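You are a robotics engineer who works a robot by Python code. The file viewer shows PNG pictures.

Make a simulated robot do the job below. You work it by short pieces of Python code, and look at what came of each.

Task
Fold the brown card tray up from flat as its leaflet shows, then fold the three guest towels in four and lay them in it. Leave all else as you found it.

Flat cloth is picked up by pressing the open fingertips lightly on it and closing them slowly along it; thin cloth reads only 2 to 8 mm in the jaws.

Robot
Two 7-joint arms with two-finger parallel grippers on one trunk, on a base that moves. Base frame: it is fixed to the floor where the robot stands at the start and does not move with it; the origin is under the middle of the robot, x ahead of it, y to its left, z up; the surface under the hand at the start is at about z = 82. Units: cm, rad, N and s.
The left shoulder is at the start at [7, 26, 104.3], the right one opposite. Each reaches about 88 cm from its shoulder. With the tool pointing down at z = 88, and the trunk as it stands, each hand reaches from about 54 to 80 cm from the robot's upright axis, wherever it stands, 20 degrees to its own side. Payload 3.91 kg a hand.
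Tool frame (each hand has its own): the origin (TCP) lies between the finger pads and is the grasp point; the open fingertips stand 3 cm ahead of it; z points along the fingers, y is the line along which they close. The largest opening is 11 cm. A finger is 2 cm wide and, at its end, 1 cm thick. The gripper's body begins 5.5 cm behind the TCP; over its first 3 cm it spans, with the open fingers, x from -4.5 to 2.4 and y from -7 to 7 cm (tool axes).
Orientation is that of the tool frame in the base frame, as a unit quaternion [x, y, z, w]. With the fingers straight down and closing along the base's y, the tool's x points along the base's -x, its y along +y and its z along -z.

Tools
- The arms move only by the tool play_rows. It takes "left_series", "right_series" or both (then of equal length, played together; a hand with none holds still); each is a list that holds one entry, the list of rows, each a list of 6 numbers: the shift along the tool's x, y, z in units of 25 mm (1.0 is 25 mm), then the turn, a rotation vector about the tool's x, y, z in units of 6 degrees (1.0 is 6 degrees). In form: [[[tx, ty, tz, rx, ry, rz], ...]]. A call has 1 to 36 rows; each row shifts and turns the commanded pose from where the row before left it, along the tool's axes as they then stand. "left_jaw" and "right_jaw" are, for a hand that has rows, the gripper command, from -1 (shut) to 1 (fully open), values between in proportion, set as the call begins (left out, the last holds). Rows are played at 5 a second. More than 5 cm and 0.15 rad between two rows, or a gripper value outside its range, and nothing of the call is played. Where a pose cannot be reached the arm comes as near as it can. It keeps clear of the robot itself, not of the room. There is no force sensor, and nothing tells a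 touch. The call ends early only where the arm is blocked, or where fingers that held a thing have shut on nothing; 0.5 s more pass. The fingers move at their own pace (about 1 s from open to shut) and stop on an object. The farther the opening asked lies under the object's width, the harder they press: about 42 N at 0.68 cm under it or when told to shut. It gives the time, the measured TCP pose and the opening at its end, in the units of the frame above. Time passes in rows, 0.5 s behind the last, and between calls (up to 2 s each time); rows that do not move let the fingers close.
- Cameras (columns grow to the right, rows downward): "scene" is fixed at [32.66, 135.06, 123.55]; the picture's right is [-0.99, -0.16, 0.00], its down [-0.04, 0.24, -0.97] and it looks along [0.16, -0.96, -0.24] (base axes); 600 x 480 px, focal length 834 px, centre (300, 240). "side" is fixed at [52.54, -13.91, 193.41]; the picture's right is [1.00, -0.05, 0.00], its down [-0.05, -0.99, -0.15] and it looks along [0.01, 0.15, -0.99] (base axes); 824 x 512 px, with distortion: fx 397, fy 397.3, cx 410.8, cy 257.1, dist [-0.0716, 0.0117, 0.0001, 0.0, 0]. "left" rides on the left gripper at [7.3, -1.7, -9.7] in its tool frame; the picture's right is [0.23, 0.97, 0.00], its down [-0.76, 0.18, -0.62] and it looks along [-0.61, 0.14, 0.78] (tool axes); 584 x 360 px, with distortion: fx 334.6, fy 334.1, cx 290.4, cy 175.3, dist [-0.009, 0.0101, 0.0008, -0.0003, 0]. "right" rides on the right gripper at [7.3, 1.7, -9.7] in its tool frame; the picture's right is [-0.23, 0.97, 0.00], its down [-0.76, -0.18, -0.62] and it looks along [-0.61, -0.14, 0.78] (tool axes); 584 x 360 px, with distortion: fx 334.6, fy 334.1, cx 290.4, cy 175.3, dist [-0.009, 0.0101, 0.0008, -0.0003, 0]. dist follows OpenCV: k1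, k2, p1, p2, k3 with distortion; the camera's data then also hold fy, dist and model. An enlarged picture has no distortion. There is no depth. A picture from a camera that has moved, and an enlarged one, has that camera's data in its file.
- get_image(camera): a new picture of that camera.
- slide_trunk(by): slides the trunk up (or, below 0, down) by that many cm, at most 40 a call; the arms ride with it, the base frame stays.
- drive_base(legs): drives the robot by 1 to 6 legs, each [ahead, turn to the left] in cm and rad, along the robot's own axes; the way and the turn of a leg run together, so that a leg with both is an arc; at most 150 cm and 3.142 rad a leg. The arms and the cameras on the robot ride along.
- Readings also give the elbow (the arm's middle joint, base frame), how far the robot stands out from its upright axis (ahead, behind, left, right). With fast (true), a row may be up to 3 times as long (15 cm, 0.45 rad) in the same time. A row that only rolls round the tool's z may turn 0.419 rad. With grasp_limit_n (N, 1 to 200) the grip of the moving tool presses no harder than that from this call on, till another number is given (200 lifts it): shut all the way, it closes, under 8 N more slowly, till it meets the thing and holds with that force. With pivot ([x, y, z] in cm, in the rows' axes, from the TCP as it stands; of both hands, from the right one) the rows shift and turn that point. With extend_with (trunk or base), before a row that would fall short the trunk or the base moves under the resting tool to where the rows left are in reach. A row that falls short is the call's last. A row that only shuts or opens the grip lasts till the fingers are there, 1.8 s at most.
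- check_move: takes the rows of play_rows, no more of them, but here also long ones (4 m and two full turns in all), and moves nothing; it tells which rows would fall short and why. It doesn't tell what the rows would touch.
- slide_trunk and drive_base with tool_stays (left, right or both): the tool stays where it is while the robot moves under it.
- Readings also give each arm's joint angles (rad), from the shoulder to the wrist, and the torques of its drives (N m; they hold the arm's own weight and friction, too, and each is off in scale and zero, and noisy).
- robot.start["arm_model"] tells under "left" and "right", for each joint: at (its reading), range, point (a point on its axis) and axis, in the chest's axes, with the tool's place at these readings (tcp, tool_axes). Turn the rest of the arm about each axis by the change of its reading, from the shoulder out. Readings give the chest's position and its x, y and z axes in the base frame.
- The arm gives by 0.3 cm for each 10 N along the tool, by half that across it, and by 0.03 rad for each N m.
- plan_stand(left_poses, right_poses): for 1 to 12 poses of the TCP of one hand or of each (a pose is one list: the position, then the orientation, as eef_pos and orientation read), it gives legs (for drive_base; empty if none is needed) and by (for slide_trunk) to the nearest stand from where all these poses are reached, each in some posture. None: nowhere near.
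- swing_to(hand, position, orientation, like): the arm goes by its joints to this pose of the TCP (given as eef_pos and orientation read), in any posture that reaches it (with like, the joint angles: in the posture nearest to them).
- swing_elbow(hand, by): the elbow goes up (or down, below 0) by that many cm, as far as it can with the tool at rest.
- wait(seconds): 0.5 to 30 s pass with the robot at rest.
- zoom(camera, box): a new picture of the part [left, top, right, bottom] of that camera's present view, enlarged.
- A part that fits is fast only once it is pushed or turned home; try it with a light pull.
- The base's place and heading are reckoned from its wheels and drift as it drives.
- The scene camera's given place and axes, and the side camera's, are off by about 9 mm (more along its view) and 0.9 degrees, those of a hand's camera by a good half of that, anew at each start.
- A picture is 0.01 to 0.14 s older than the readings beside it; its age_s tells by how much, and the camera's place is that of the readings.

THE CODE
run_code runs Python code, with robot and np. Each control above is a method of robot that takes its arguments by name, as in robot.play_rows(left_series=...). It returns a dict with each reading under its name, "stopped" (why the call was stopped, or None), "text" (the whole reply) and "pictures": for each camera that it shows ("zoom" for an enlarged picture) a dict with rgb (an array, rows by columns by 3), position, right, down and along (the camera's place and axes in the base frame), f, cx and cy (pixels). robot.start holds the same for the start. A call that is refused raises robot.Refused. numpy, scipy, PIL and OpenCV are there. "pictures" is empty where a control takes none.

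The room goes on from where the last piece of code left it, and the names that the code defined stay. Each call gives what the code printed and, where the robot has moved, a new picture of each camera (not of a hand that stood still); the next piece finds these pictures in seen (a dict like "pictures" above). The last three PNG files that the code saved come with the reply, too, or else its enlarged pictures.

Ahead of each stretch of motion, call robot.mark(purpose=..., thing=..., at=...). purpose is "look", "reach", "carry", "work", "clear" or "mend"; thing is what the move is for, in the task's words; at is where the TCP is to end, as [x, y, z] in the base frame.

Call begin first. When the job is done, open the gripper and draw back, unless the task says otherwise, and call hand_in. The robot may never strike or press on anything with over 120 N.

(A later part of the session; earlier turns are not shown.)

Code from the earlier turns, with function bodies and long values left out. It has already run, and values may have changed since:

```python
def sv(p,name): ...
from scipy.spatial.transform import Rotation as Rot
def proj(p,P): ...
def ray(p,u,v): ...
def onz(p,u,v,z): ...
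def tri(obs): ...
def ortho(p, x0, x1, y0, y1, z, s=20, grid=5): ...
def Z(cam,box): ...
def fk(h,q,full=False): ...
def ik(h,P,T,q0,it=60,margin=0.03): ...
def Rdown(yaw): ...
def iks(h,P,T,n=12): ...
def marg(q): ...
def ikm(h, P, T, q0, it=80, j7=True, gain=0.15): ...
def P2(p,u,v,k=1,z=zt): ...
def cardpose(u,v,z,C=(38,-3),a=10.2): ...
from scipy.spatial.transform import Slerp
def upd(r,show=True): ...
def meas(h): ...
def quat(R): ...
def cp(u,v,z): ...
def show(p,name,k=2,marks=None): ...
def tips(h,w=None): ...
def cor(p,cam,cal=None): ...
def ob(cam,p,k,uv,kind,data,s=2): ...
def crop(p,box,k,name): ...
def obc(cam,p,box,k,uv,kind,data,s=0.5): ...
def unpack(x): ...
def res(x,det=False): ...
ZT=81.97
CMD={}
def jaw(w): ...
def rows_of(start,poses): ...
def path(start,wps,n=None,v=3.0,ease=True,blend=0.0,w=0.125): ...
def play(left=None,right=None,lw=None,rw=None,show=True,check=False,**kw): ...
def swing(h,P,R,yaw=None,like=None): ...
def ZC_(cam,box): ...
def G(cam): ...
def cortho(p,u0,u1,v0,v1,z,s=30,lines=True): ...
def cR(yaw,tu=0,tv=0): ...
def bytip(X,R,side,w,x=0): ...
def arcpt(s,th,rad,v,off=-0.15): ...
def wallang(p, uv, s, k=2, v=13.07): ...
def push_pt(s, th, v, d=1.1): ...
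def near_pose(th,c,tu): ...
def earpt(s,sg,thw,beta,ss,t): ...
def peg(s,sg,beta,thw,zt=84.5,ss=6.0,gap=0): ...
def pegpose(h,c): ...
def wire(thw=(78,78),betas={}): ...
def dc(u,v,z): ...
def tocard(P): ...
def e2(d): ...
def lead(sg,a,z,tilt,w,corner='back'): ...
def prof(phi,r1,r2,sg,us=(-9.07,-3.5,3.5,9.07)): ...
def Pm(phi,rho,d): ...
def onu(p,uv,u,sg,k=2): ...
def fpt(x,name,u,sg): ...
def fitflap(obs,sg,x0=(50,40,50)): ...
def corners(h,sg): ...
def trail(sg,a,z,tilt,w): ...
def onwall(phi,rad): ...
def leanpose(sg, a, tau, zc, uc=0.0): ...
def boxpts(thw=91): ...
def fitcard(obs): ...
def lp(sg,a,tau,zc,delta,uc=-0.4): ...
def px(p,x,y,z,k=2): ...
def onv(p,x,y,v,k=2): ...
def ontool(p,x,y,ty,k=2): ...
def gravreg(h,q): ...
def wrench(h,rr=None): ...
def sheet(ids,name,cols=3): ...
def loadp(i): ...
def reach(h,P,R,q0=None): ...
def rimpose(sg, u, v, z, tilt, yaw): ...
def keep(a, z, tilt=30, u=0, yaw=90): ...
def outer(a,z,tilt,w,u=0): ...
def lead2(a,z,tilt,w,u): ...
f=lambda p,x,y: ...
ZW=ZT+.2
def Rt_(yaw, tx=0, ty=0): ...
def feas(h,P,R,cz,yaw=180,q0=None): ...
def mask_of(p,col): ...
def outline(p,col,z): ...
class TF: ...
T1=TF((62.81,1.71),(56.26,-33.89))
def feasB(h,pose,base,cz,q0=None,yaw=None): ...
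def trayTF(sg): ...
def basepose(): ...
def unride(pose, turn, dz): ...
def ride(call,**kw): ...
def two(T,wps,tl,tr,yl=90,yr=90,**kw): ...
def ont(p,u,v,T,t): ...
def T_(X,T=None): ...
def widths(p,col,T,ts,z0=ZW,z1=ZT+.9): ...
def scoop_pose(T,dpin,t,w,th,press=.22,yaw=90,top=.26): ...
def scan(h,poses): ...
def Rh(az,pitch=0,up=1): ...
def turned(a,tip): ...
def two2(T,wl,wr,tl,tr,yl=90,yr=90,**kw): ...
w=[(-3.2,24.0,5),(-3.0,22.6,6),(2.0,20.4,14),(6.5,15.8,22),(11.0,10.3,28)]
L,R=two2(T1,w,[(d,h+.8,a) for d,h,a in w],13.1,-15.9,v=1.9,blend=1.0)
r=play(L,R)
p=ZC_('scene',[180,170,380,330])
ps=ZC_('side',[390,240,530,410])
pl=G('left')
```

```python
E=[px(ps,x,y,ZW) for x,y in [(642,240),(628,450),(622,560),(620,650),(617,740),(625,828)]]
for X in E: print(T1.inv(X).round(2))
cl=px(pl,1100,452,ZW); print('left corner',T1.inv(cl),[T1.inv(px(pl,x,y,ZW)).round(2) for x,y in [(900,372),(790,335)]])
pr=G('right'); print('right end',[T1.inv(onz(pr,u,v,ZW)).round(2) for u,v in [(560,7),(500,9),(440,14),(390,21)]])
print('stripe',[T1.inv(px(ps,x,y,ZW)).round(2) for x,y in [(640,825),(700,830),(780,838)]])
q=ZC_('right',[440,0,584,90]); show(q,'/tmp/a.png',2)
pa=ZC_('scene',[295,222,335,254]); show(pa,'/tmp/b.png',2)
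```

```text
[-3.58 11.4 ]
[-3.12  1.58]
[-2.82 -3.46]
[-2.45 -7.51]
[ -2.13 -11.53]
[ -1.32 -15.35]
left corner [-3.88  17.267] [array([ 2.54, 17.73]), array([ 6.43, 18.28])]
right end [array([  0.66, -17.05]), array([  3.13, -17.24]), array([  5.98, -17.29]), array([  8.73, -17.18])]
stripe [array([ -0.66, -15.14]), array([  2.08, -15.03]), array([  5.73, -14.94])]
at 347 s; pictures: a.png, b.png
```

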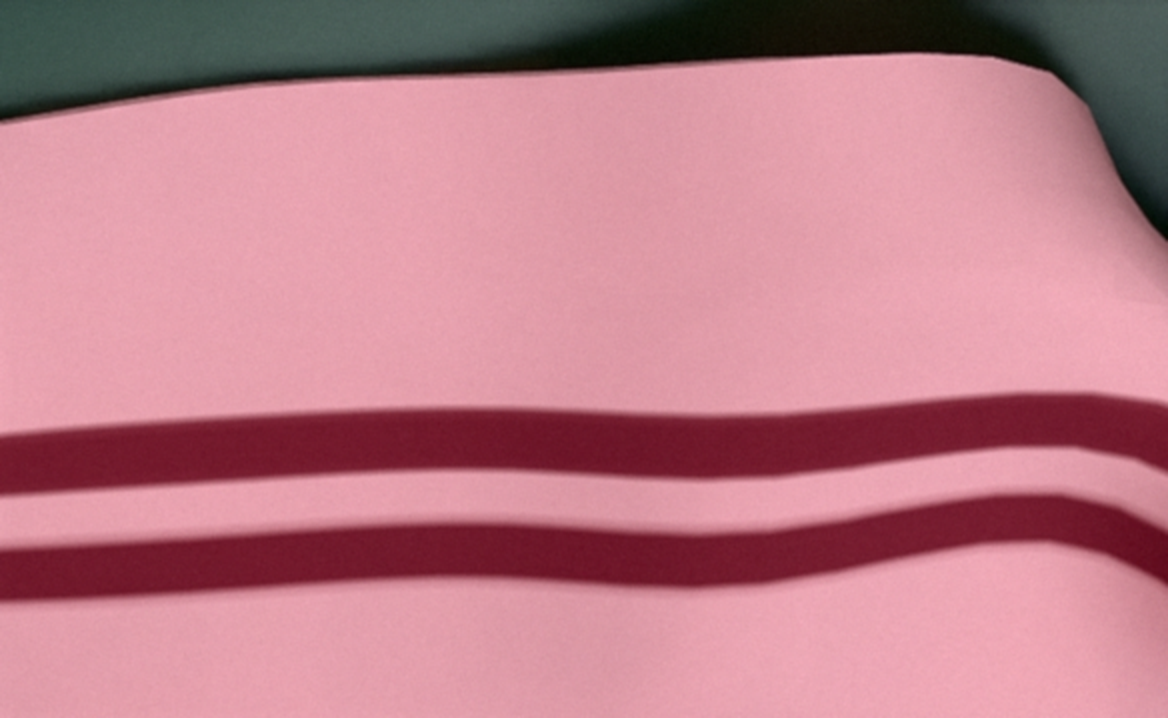

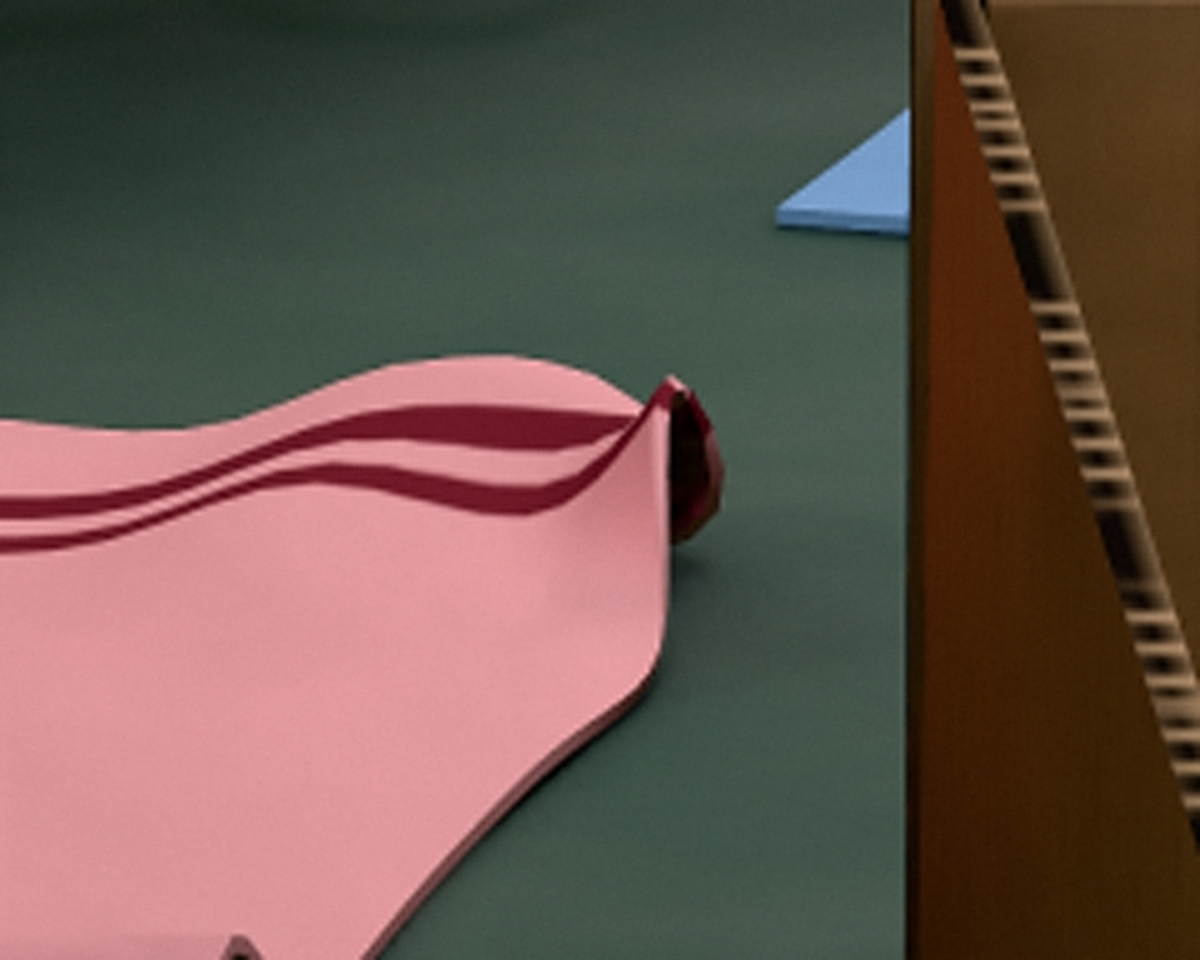

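```python
T1c=TF(T1.p(-3.9,17.6)[:2],T1.p(-1.85,-17.2)[:2]); print(T1c.a,[T1c.inv(CMD[h][0]+3*CMD[h][1][:,2]) for h in ('left','right')])
L,R=two2(T1c,[(12.3,6.8,22),(7.8,3.9,12),(3.8,1.7,0)],[(11.8,7.4,22),(7.2,4.2,12),(3.1,1.7,0)],12.9,-16.0,v=1.7,blend=1.5)
robot.mark(purpose='work',thing='pink guest towel',at=L[-1][0].tolist())
r=play(L,R)
p=ZC_('scene',[190,195,340,300]); show(p,'/tmp/a.png',2)
ps=ZC_('side',[390,240,530,410]); show(ps,'/tmp/b.png',2)
widths(ps,'pink',T1c,range(-15,18,3))
```

```text
-7.053899449742054 [array([14.61 , 12.062]), array([ 12.904, -16.888])]
t 349.2 stopped None
  left [62.01 -3.24 86.42] [-0.665, 0.747, 0.001, -0.002] w 0.28 q [ 1.655  0.087 -2.157  1.18  -1.056  0.291 -1.871] tau [19.93  1.05  6.39 -1.72 -0.08 -0.09  0.  ]
  right [ 57.66 -31.65  86.64] [-0.659, 0.752, 0.001, 0.003] w 0.19 q [ 1.658  0.141 -2.208  1.093 -1.031  0.354  0.908] tau [26.74  1.21  5.06 -0.35 -0.14 -0.08  0.05]
  TEXT: ["left joints allow a turn about the tool's z of: [1.396, -5.061]", "right joints allow a turn about the tool's z of: [2.443, -4.014]"]
   left rows 11 meas-cmd [-0.089 -0.203 -0.25 ] [-0.066  0.248  0.407]
   right rows 11 meas-cmd [-0.195 -0.017 -0.03 ] [ 0.314 -0.182 -0.488]
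-15 3.86 11.33
-12 0.04 11.58
-9 -0.04 11.74
-6 -0.21 11.88
-3 -0.47 12.13
0 -0.64 12.12
3 -0.69 12.1
6 -0.49 12.17
9 -0.39 12.24
12 11.2 12.41
15 11.34 12.56
at 349 s; pictures: scene, right, left, side, a.png, b.png
```

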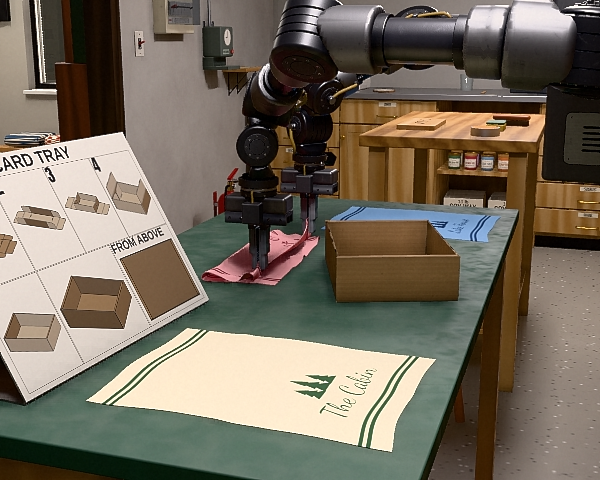

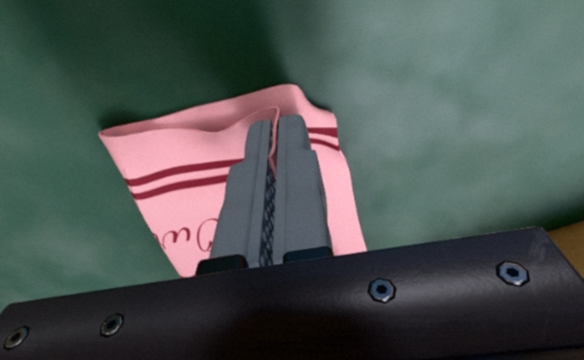

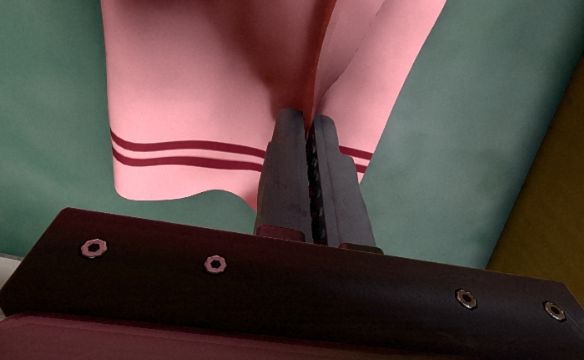

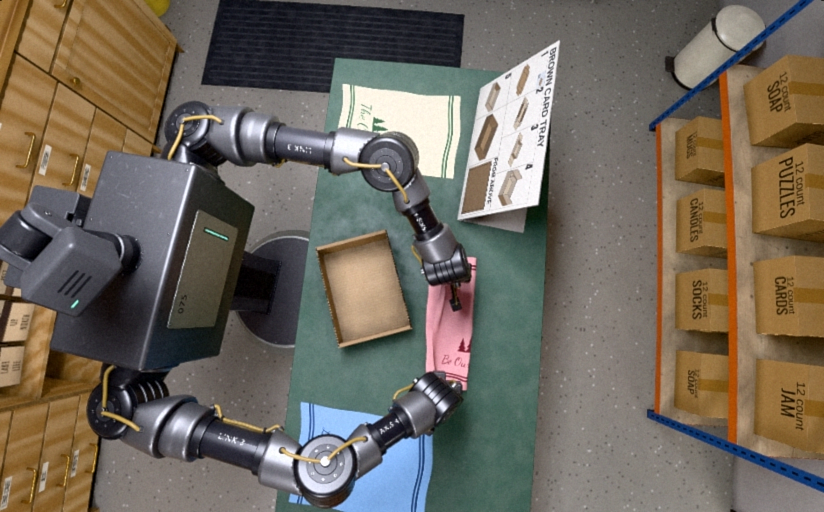

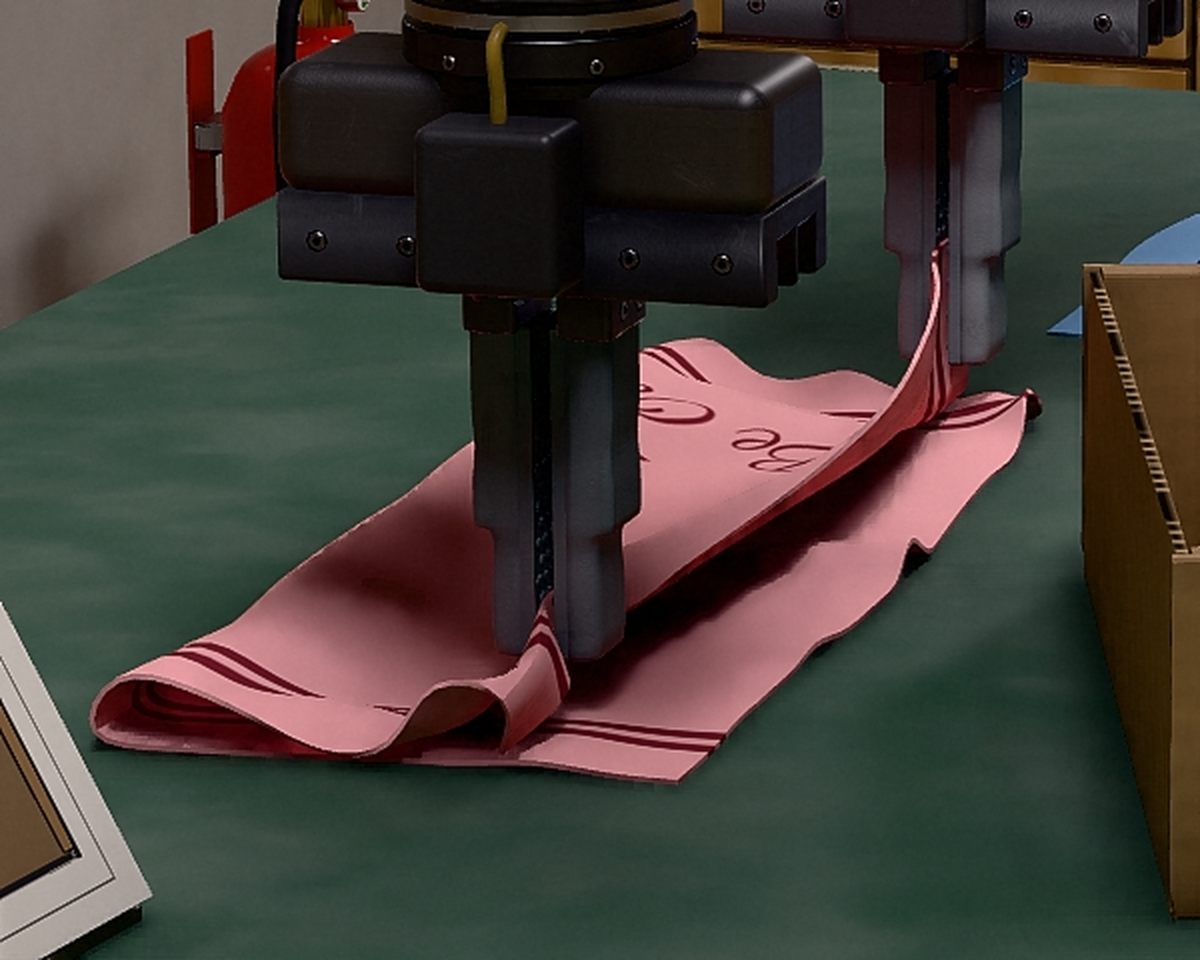

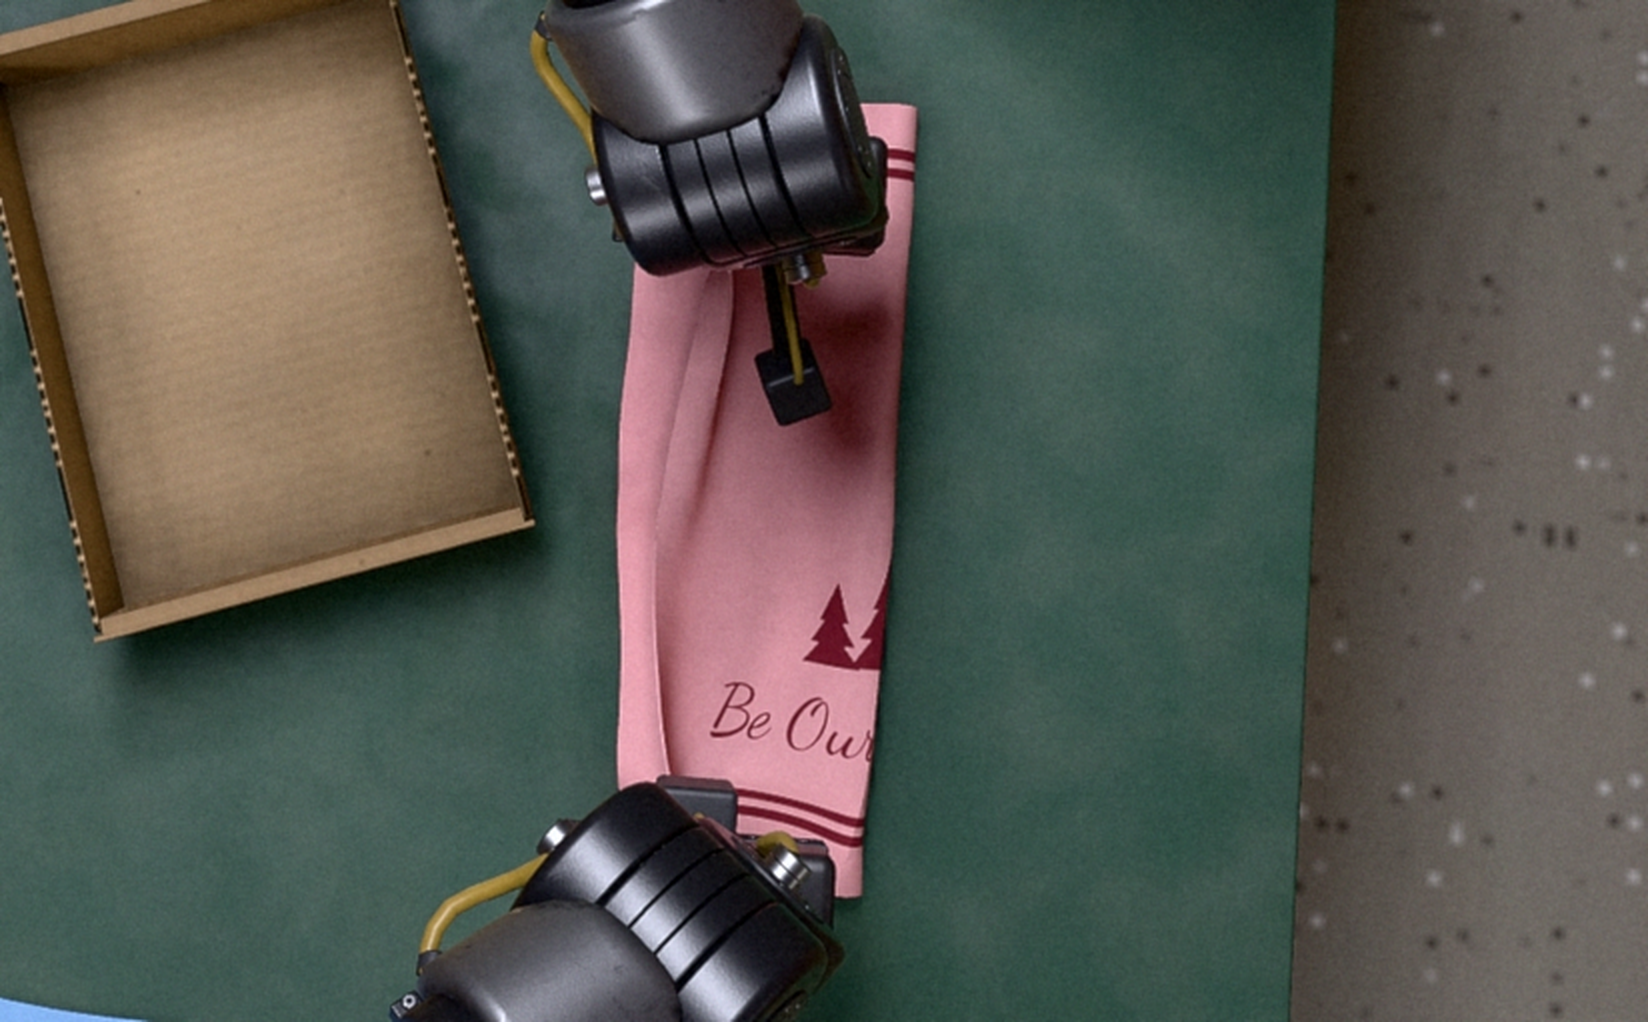

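```python
import inspect
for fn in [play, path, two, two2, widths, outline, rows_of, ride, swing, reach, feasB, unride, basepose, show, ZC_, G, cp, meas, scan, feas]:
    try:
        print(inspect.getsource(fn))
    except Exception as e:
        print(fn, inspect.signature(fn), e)
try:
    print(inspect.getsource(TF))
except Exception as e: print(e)
print(CMD)
a=ZC_('scene',[190,195,340,300]); b=ZC_('side',[390,240,530,410])
```

```text
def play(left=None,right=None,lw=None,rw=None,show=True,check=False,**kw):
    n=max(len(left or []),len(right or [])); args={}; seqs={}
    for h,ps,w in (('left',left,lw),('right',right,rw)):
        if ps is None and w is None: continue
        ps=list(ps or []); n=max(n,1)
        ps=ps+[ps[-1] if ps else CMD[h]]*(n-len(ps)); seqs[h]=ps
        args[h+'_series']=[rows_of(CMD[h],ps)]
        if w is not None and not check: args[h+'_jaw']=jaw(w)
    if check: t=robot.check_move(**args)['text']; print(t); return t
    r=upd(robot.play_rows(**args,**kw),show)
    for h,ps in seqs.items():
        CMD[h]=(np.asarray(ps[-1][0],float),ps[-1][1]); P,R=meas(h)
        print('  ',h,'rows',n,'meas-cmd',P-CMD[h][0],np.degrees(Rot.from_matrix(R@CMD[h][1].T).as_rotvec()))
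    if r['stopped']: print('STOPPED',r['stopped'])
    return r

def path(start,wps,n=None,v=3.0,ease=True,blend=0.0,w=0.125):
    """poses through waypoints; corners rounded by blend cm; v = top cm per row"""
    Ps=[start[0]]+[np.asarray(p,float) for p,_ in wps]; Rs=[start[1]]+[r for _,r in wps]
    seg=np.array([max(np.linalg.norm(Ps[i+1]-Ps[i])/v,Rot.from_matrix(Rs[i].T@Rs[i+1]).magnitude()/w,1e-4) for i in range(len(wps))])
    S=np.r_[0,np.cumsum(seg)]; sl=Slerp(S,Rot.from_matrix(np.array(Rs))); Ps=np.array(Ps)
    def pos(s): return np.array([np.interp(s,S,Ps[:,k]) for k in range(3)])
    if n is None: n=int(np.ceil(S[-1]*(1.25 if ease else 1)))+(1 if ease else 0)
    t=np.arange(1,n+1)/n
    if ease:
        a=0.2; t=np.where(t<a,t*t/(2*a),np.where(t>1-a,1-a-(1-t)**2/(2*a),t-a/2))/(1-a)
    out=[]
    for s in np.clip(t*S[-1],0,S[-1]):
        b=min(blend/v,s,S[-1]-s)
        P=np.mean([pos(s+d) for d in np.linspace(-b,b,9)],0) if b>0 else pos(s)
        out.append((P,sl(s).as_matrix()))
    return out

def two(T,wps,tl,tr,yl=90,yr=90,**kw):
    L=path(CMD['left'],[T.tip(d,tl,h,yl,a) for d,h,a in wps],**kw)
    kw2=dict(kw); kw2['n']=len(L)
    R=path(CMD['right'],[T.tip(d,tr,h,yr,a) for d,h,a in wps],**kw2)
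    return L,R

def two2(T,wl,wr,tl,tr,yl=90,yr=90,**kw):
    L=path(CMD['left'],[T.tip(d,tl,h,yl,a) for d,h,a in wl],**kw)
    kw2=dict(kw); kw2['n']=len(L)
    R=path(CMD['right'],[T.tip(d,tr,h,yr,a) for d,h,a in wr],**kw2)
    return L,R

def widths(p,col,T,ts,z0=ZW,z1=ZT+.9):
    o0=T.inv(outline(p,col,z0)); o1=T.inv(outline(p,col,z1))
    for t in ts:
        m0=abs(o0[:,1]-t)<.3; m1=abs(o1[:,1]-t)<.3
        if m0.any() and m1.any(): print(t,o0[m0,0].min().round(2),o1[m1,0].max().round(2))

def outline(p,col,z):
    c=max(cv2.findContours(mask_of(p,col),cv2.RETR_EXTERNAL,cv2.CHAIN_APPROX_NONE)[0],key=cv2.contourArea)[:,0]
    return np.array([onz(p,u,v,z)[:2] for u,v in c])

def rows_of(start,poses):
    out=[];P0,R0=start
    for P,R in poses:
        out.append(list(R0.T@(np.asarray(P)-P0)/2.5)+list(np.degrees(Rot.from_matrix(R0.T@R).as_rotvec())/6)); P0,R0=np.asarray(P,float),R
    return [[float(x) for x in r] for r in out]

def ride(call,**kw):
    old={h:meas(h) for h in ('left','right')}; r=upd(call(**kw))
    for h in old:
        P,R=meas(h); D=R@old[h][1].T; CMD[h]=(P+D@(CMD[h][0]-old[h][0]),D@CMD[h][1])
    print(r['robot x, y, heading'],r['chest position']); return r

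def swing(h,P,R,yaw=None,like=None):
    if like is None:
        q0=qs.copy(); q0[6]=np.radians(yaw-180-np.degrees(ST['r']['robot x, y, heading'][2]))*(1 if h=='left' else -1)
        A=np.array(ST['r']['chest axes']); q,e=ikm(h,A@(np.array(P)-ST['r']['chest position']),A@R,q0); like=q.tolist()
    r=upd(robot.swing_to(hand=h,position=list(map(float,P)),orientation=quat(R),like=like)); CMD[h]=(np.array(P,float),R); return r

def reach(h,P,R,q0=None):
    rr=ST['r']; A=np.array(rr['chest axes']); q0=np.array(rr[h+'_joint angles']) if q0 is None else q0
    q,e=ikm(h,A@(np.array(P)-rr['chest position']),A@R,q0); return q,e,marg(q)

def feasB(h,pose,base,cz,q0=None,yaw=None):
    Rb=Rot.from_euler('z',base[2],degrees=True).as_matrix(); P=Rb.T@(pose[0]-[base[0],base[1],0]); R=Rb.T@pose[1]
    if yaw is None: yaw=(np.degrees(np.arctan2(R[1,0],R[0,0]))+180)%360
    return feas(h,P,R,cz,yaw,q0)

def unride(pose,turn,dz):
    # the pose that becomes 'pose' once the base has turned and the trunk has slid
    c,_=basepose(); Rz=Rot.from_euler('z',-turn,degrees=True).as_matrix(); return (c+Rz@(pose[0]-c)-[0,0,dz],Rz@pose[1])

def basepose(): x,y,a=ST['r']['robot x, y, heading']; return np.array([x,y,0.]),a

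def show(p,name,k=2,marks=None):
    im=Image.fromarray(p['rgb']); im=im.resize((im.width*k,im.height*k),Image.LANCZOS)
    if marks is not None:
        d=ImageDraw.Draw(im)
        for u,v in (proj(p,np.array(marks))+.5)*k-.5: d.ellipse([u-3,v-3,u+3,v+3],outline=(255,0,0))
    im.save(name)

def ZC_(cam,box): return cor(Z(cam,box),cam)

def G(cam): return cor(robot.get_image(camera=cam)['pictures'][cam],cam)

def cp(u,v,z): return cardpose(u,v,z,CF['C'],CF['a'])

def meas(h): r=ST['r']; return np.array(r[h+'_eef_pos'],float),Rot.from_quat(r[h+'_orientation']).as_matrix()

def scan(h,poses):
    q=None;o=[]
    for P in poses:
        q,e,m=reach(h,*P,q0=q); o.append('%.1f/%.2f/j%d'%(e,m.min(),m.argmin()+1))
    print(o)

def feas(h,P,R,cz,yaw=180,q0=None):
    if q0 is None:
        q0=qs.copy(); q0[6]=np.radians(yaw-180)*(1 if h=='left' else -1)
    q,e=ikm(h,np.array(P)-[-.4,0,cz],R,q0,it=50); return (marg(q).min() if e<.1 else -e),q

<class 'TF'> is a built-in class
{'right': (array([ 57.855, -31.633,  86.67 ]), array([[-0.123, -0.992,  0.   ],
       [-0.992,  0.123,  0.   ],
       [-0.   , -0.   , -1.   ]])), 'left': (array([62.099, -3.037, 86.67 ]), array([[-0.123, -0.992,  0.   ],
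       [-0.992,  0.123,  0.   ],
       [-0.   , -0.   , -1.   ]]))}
at 349 s; pictures: 590_zoom.png, 591_zoom.png
```

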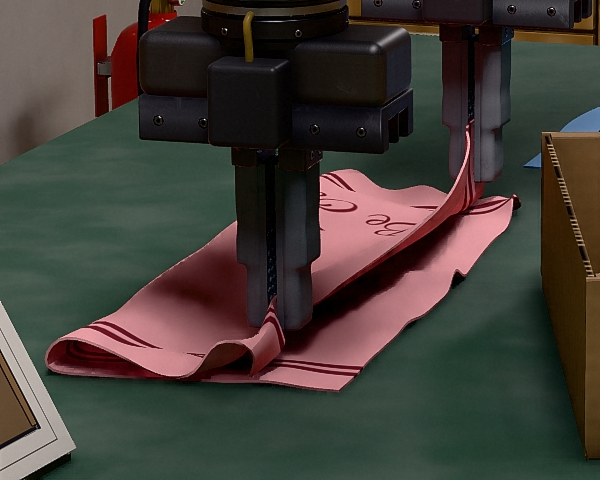

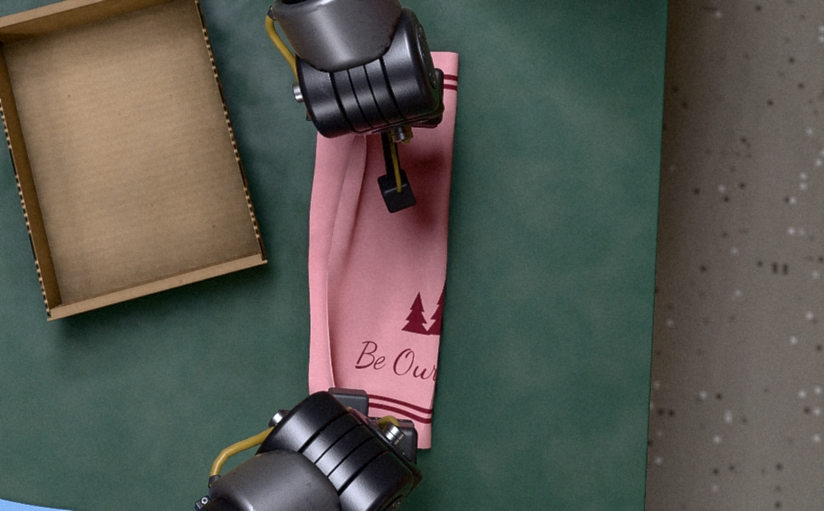

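```python
pl=G('left'); pr=G('right'); show(pl,'l.png'); show(pr,'r.png')
z=ZC_('scene',[195,255,295,300]); show(z,'z.png',2)
```

```text
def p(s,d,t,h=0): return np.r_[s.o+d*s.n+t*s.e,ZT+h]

at 349 s; pictures: l.png, r.png, z.png
```

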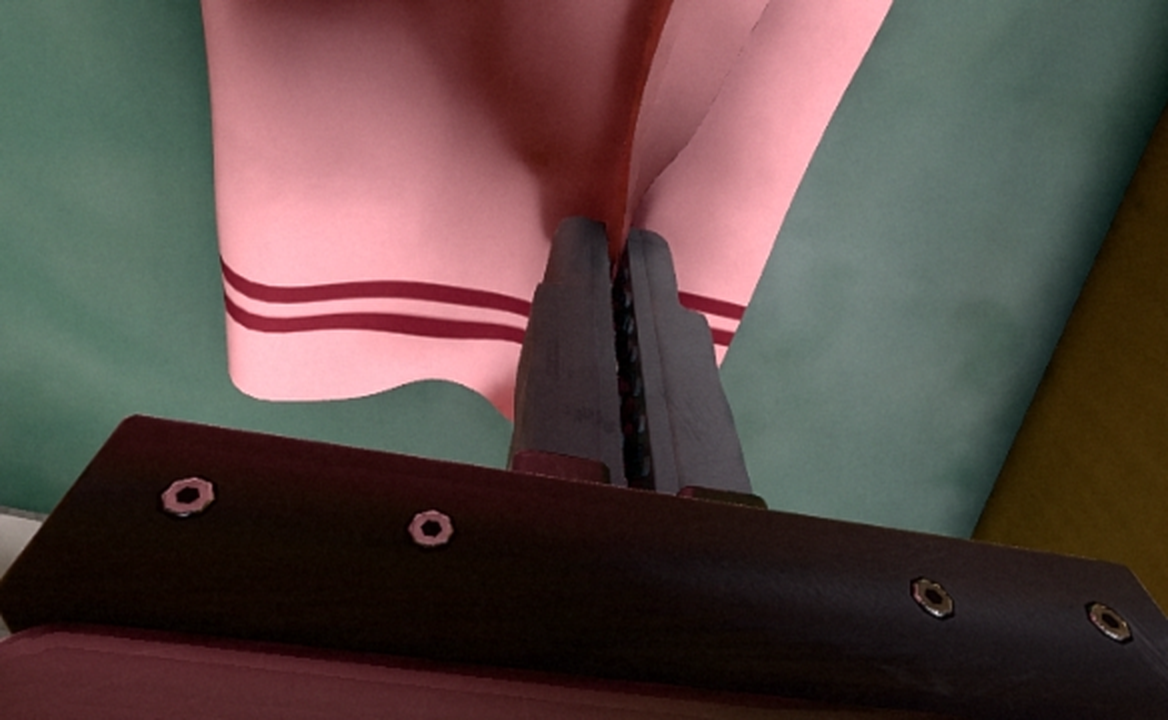

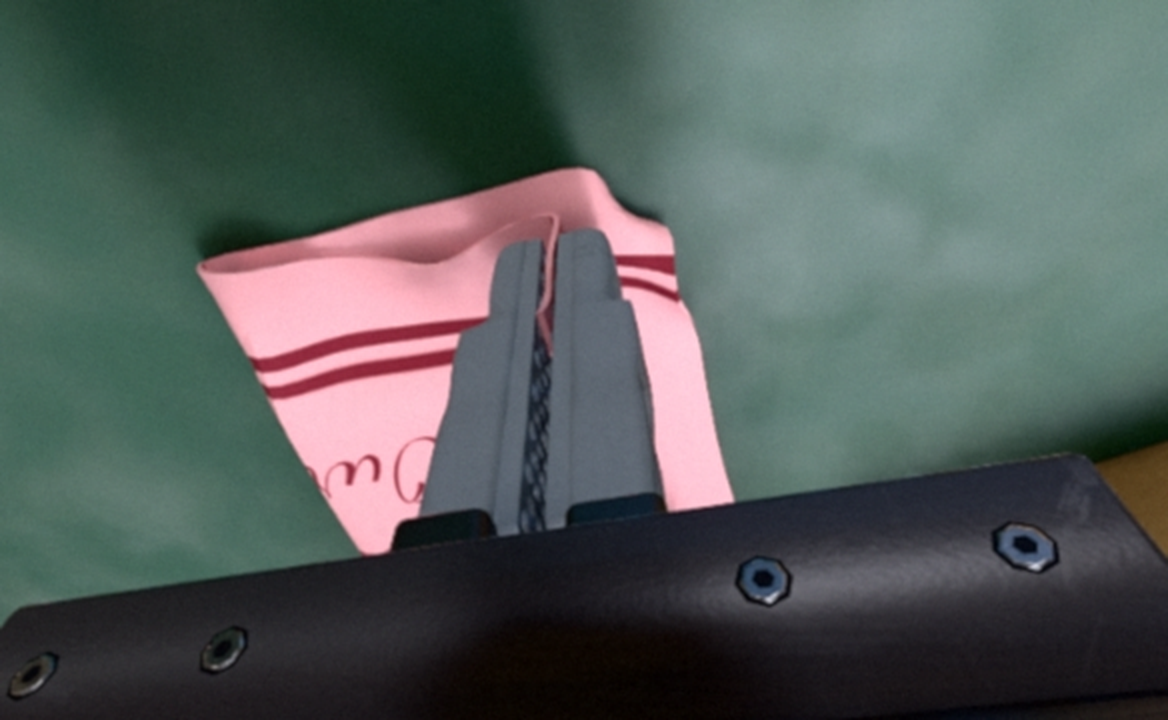

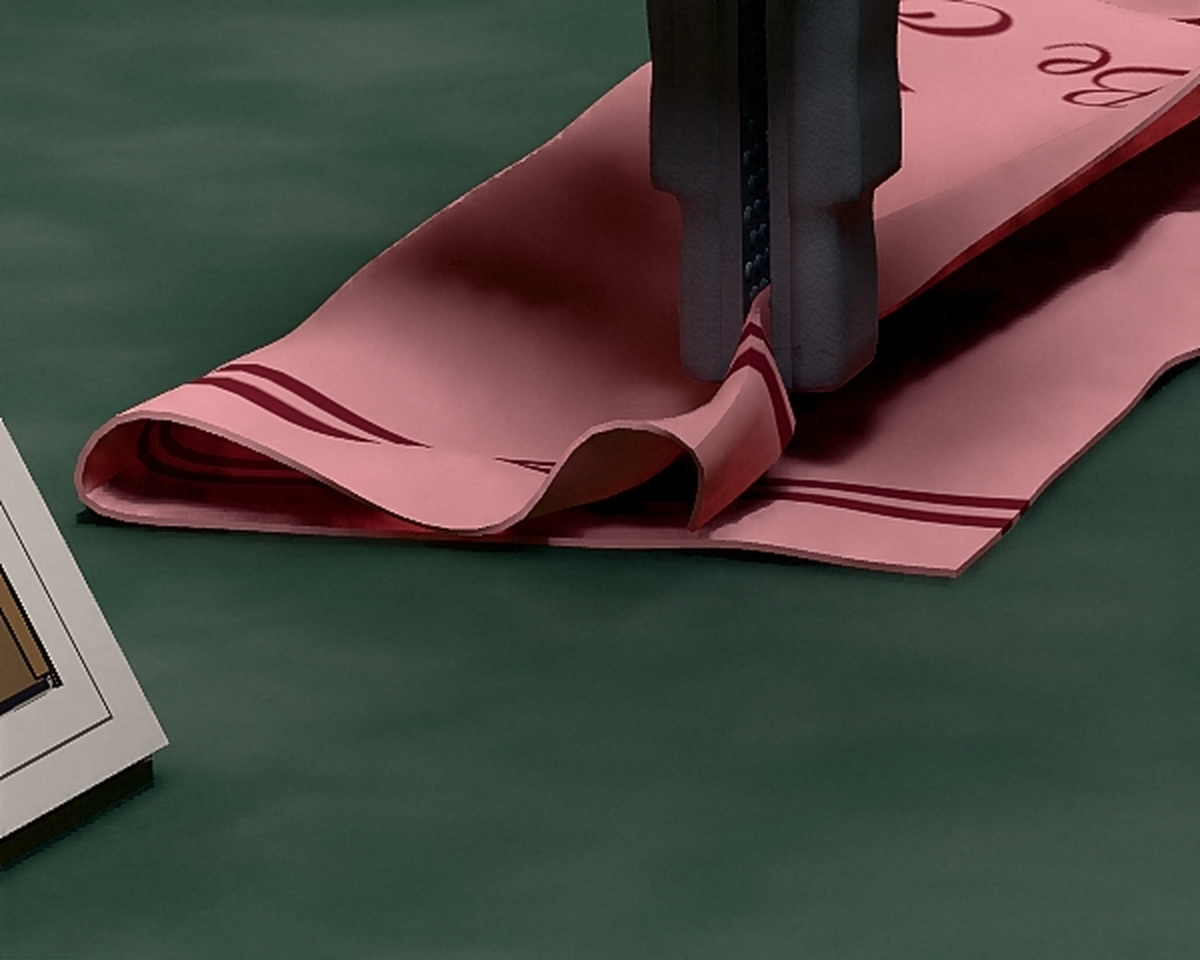

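```python
L=path(CMD['left'],[T1c.tip(3.0,13.1,3.0,90,0)],n=4)
R=path(CMD['right'],[T1c.tip(3.3,-16.0,1.3,90,0)],n=4)
robot.mark(purpose='work',thing='pink guest towel',at=list(map(float,L[-1][0])))
r=play(L,R)
z=ZC_('scene',[195,255,295,300]); show(z,'z.png',2)
b=ZC_('side',[390,240,530,410]); widths(b,'pink',T1c,[-12,-8,-4,0,4,8,12,16]); show(b,'b.png',1)
```

```text
t 350.6 stopped None
  left [61.25 -2.94 87.78] [-0.665, 0.747, 0.0, -0.001] w 0.28 q [ 1.682  0.113 -2.135  1.25  -1.072  0.276 -1.841] tau [19.23  0.69  6.14 -2.05 -0.29 -0.05 -0.06]
  right [ 57.84 -31.61  86.3 ] [-0.659, 0.752, 0.002, 0.003] w 0.19 q [ 1.649  0.134 -2.211  1.073 -1.028  0.36   0.901] tau [25.74  1.98  4.62  0.17 -0.07 -0.28  0.06]
  TEXT: ["left joints allow a turn about the tool's z of: [1.396, -5.061]", "right joints allow a turn about the tool's z of: [2.443, -4.014]"]
   left rows 4 meas-cmd [-0.08  -0.199 -0.19 ] [-0.076  0.086  0.407]
   right rows 4 meas-cmd [-0.214  0.047  0.03 ] [ 0.399 -0.106 -0.488]
-12 0.04 11.49
-8 -0.19 11.52
-4 -0.6 11.54
0 -0.91 11.82
4 -0.94 11.69
8 -0.71 11.81
12 10.25 12.03
16 10.64 12.26
at 351 s; pictures: scene, right, left, side, z.png, b.png
```

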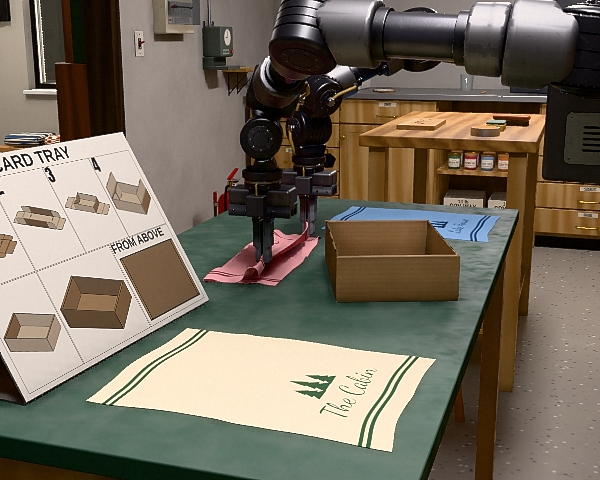

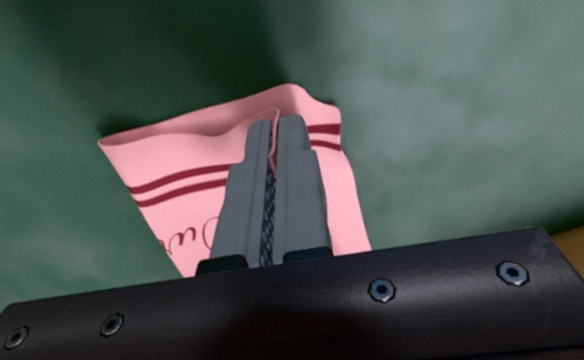

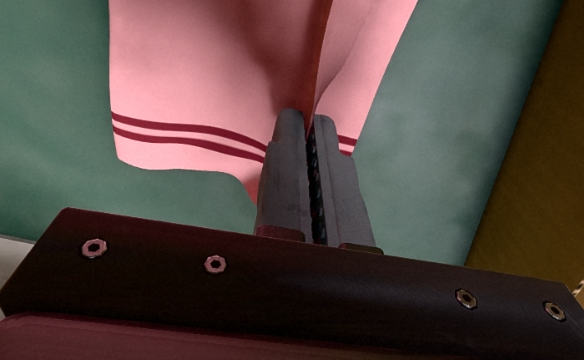

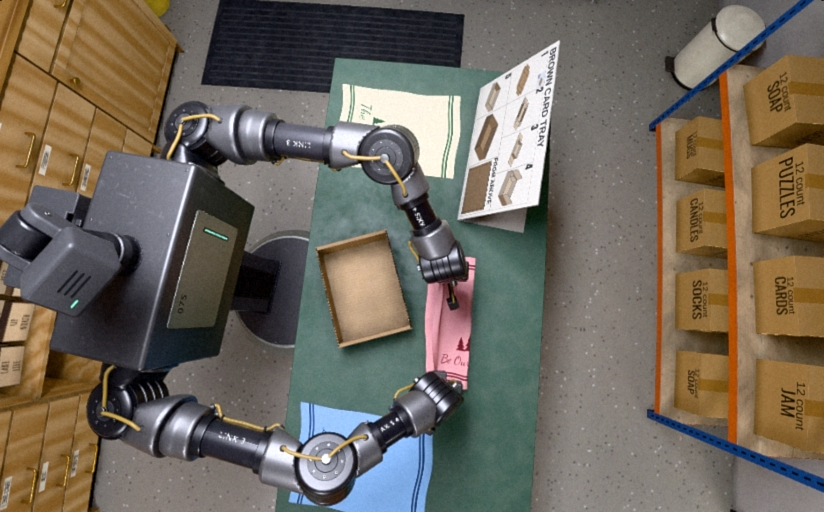

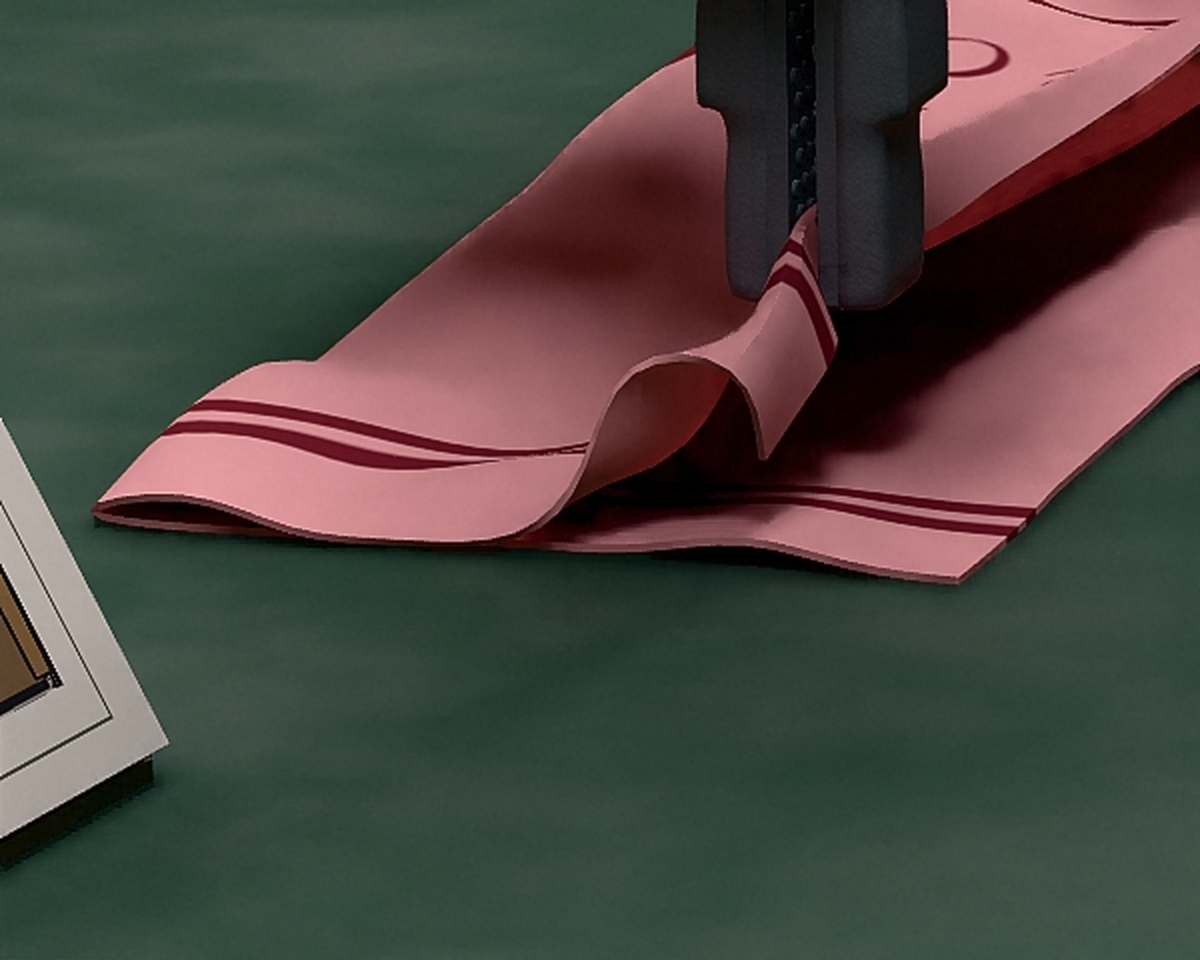

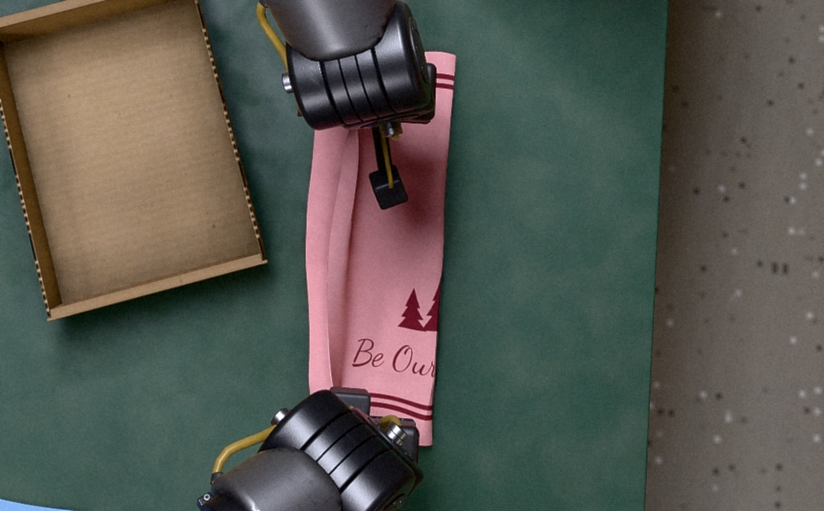

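```python
L=[CMD['left']]*3+path(CMD['left'],[T1c.tip(3.0,13.1,8,90,0)],n=4)
R=[CMD['right']]*3+path(CMD['right'],[T1c.tip(3.0,-16.0,8,90,0)],n=4)
robot.mark(purpose='clear',thing='pink guest towel',at=list(map(float,L[-1][0])))
r=play(L,R,lw=6,rw=6)
z=ZC_('scene',[190,215,340,300]); show(z,'z.png',2)
b=ZC_('side',[390,240,530,410]); widths(b,'pink',T1c,[-12,-8,-4,0,4,8,12,16]); show(b,'b.png',1)
```

```text
t 353.1 stopped None
  left [61.31 -2.94 92.77] [-0.665, 0.747, 0.0, -0.001] w 5.95 q [ 1.772  0.131 -2.101  1.299 -1.131  0.326 -1.827] tau [19.65  0.74  6.73 -1.84 -0.05  0.02 -0.08]
  right [ 57.63 -31.66  92.93] [-0.659, 0.752, 0.001, 0.001] w 6.04 q [ 1.768  0.166 -2.161  1.157 -1.124  0.398  0.911] tau [26.26  1.19  5.75 -0.29 -0.13 -0.01  0.07]
  TEXT: ["left joints allow a turn about the tool's z of: [1.396, -4.887]", "right joints allow a turn about the tool's z of: [2.269, -4.189]"]
   left rows 7 meas-cmd [-0.02  -0.199 -0.2  ] [-0.076  0.086  0.407]
   right rows 7 meas-cmd [-0.126 -0.04  -0.04 ] [ 0.162 -0.01  -0.488]
-12 -1.22 11.66
-8 -0.81 11.7
-4 -0.69 11.72
0 -0.99 11.84
4 -0.94 11.69
8 -0.7 11.89
12 2.6 12.12
16 11.51 12.33
at 353 s; pictures: scene, right, left, side, z.png, b.png
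```

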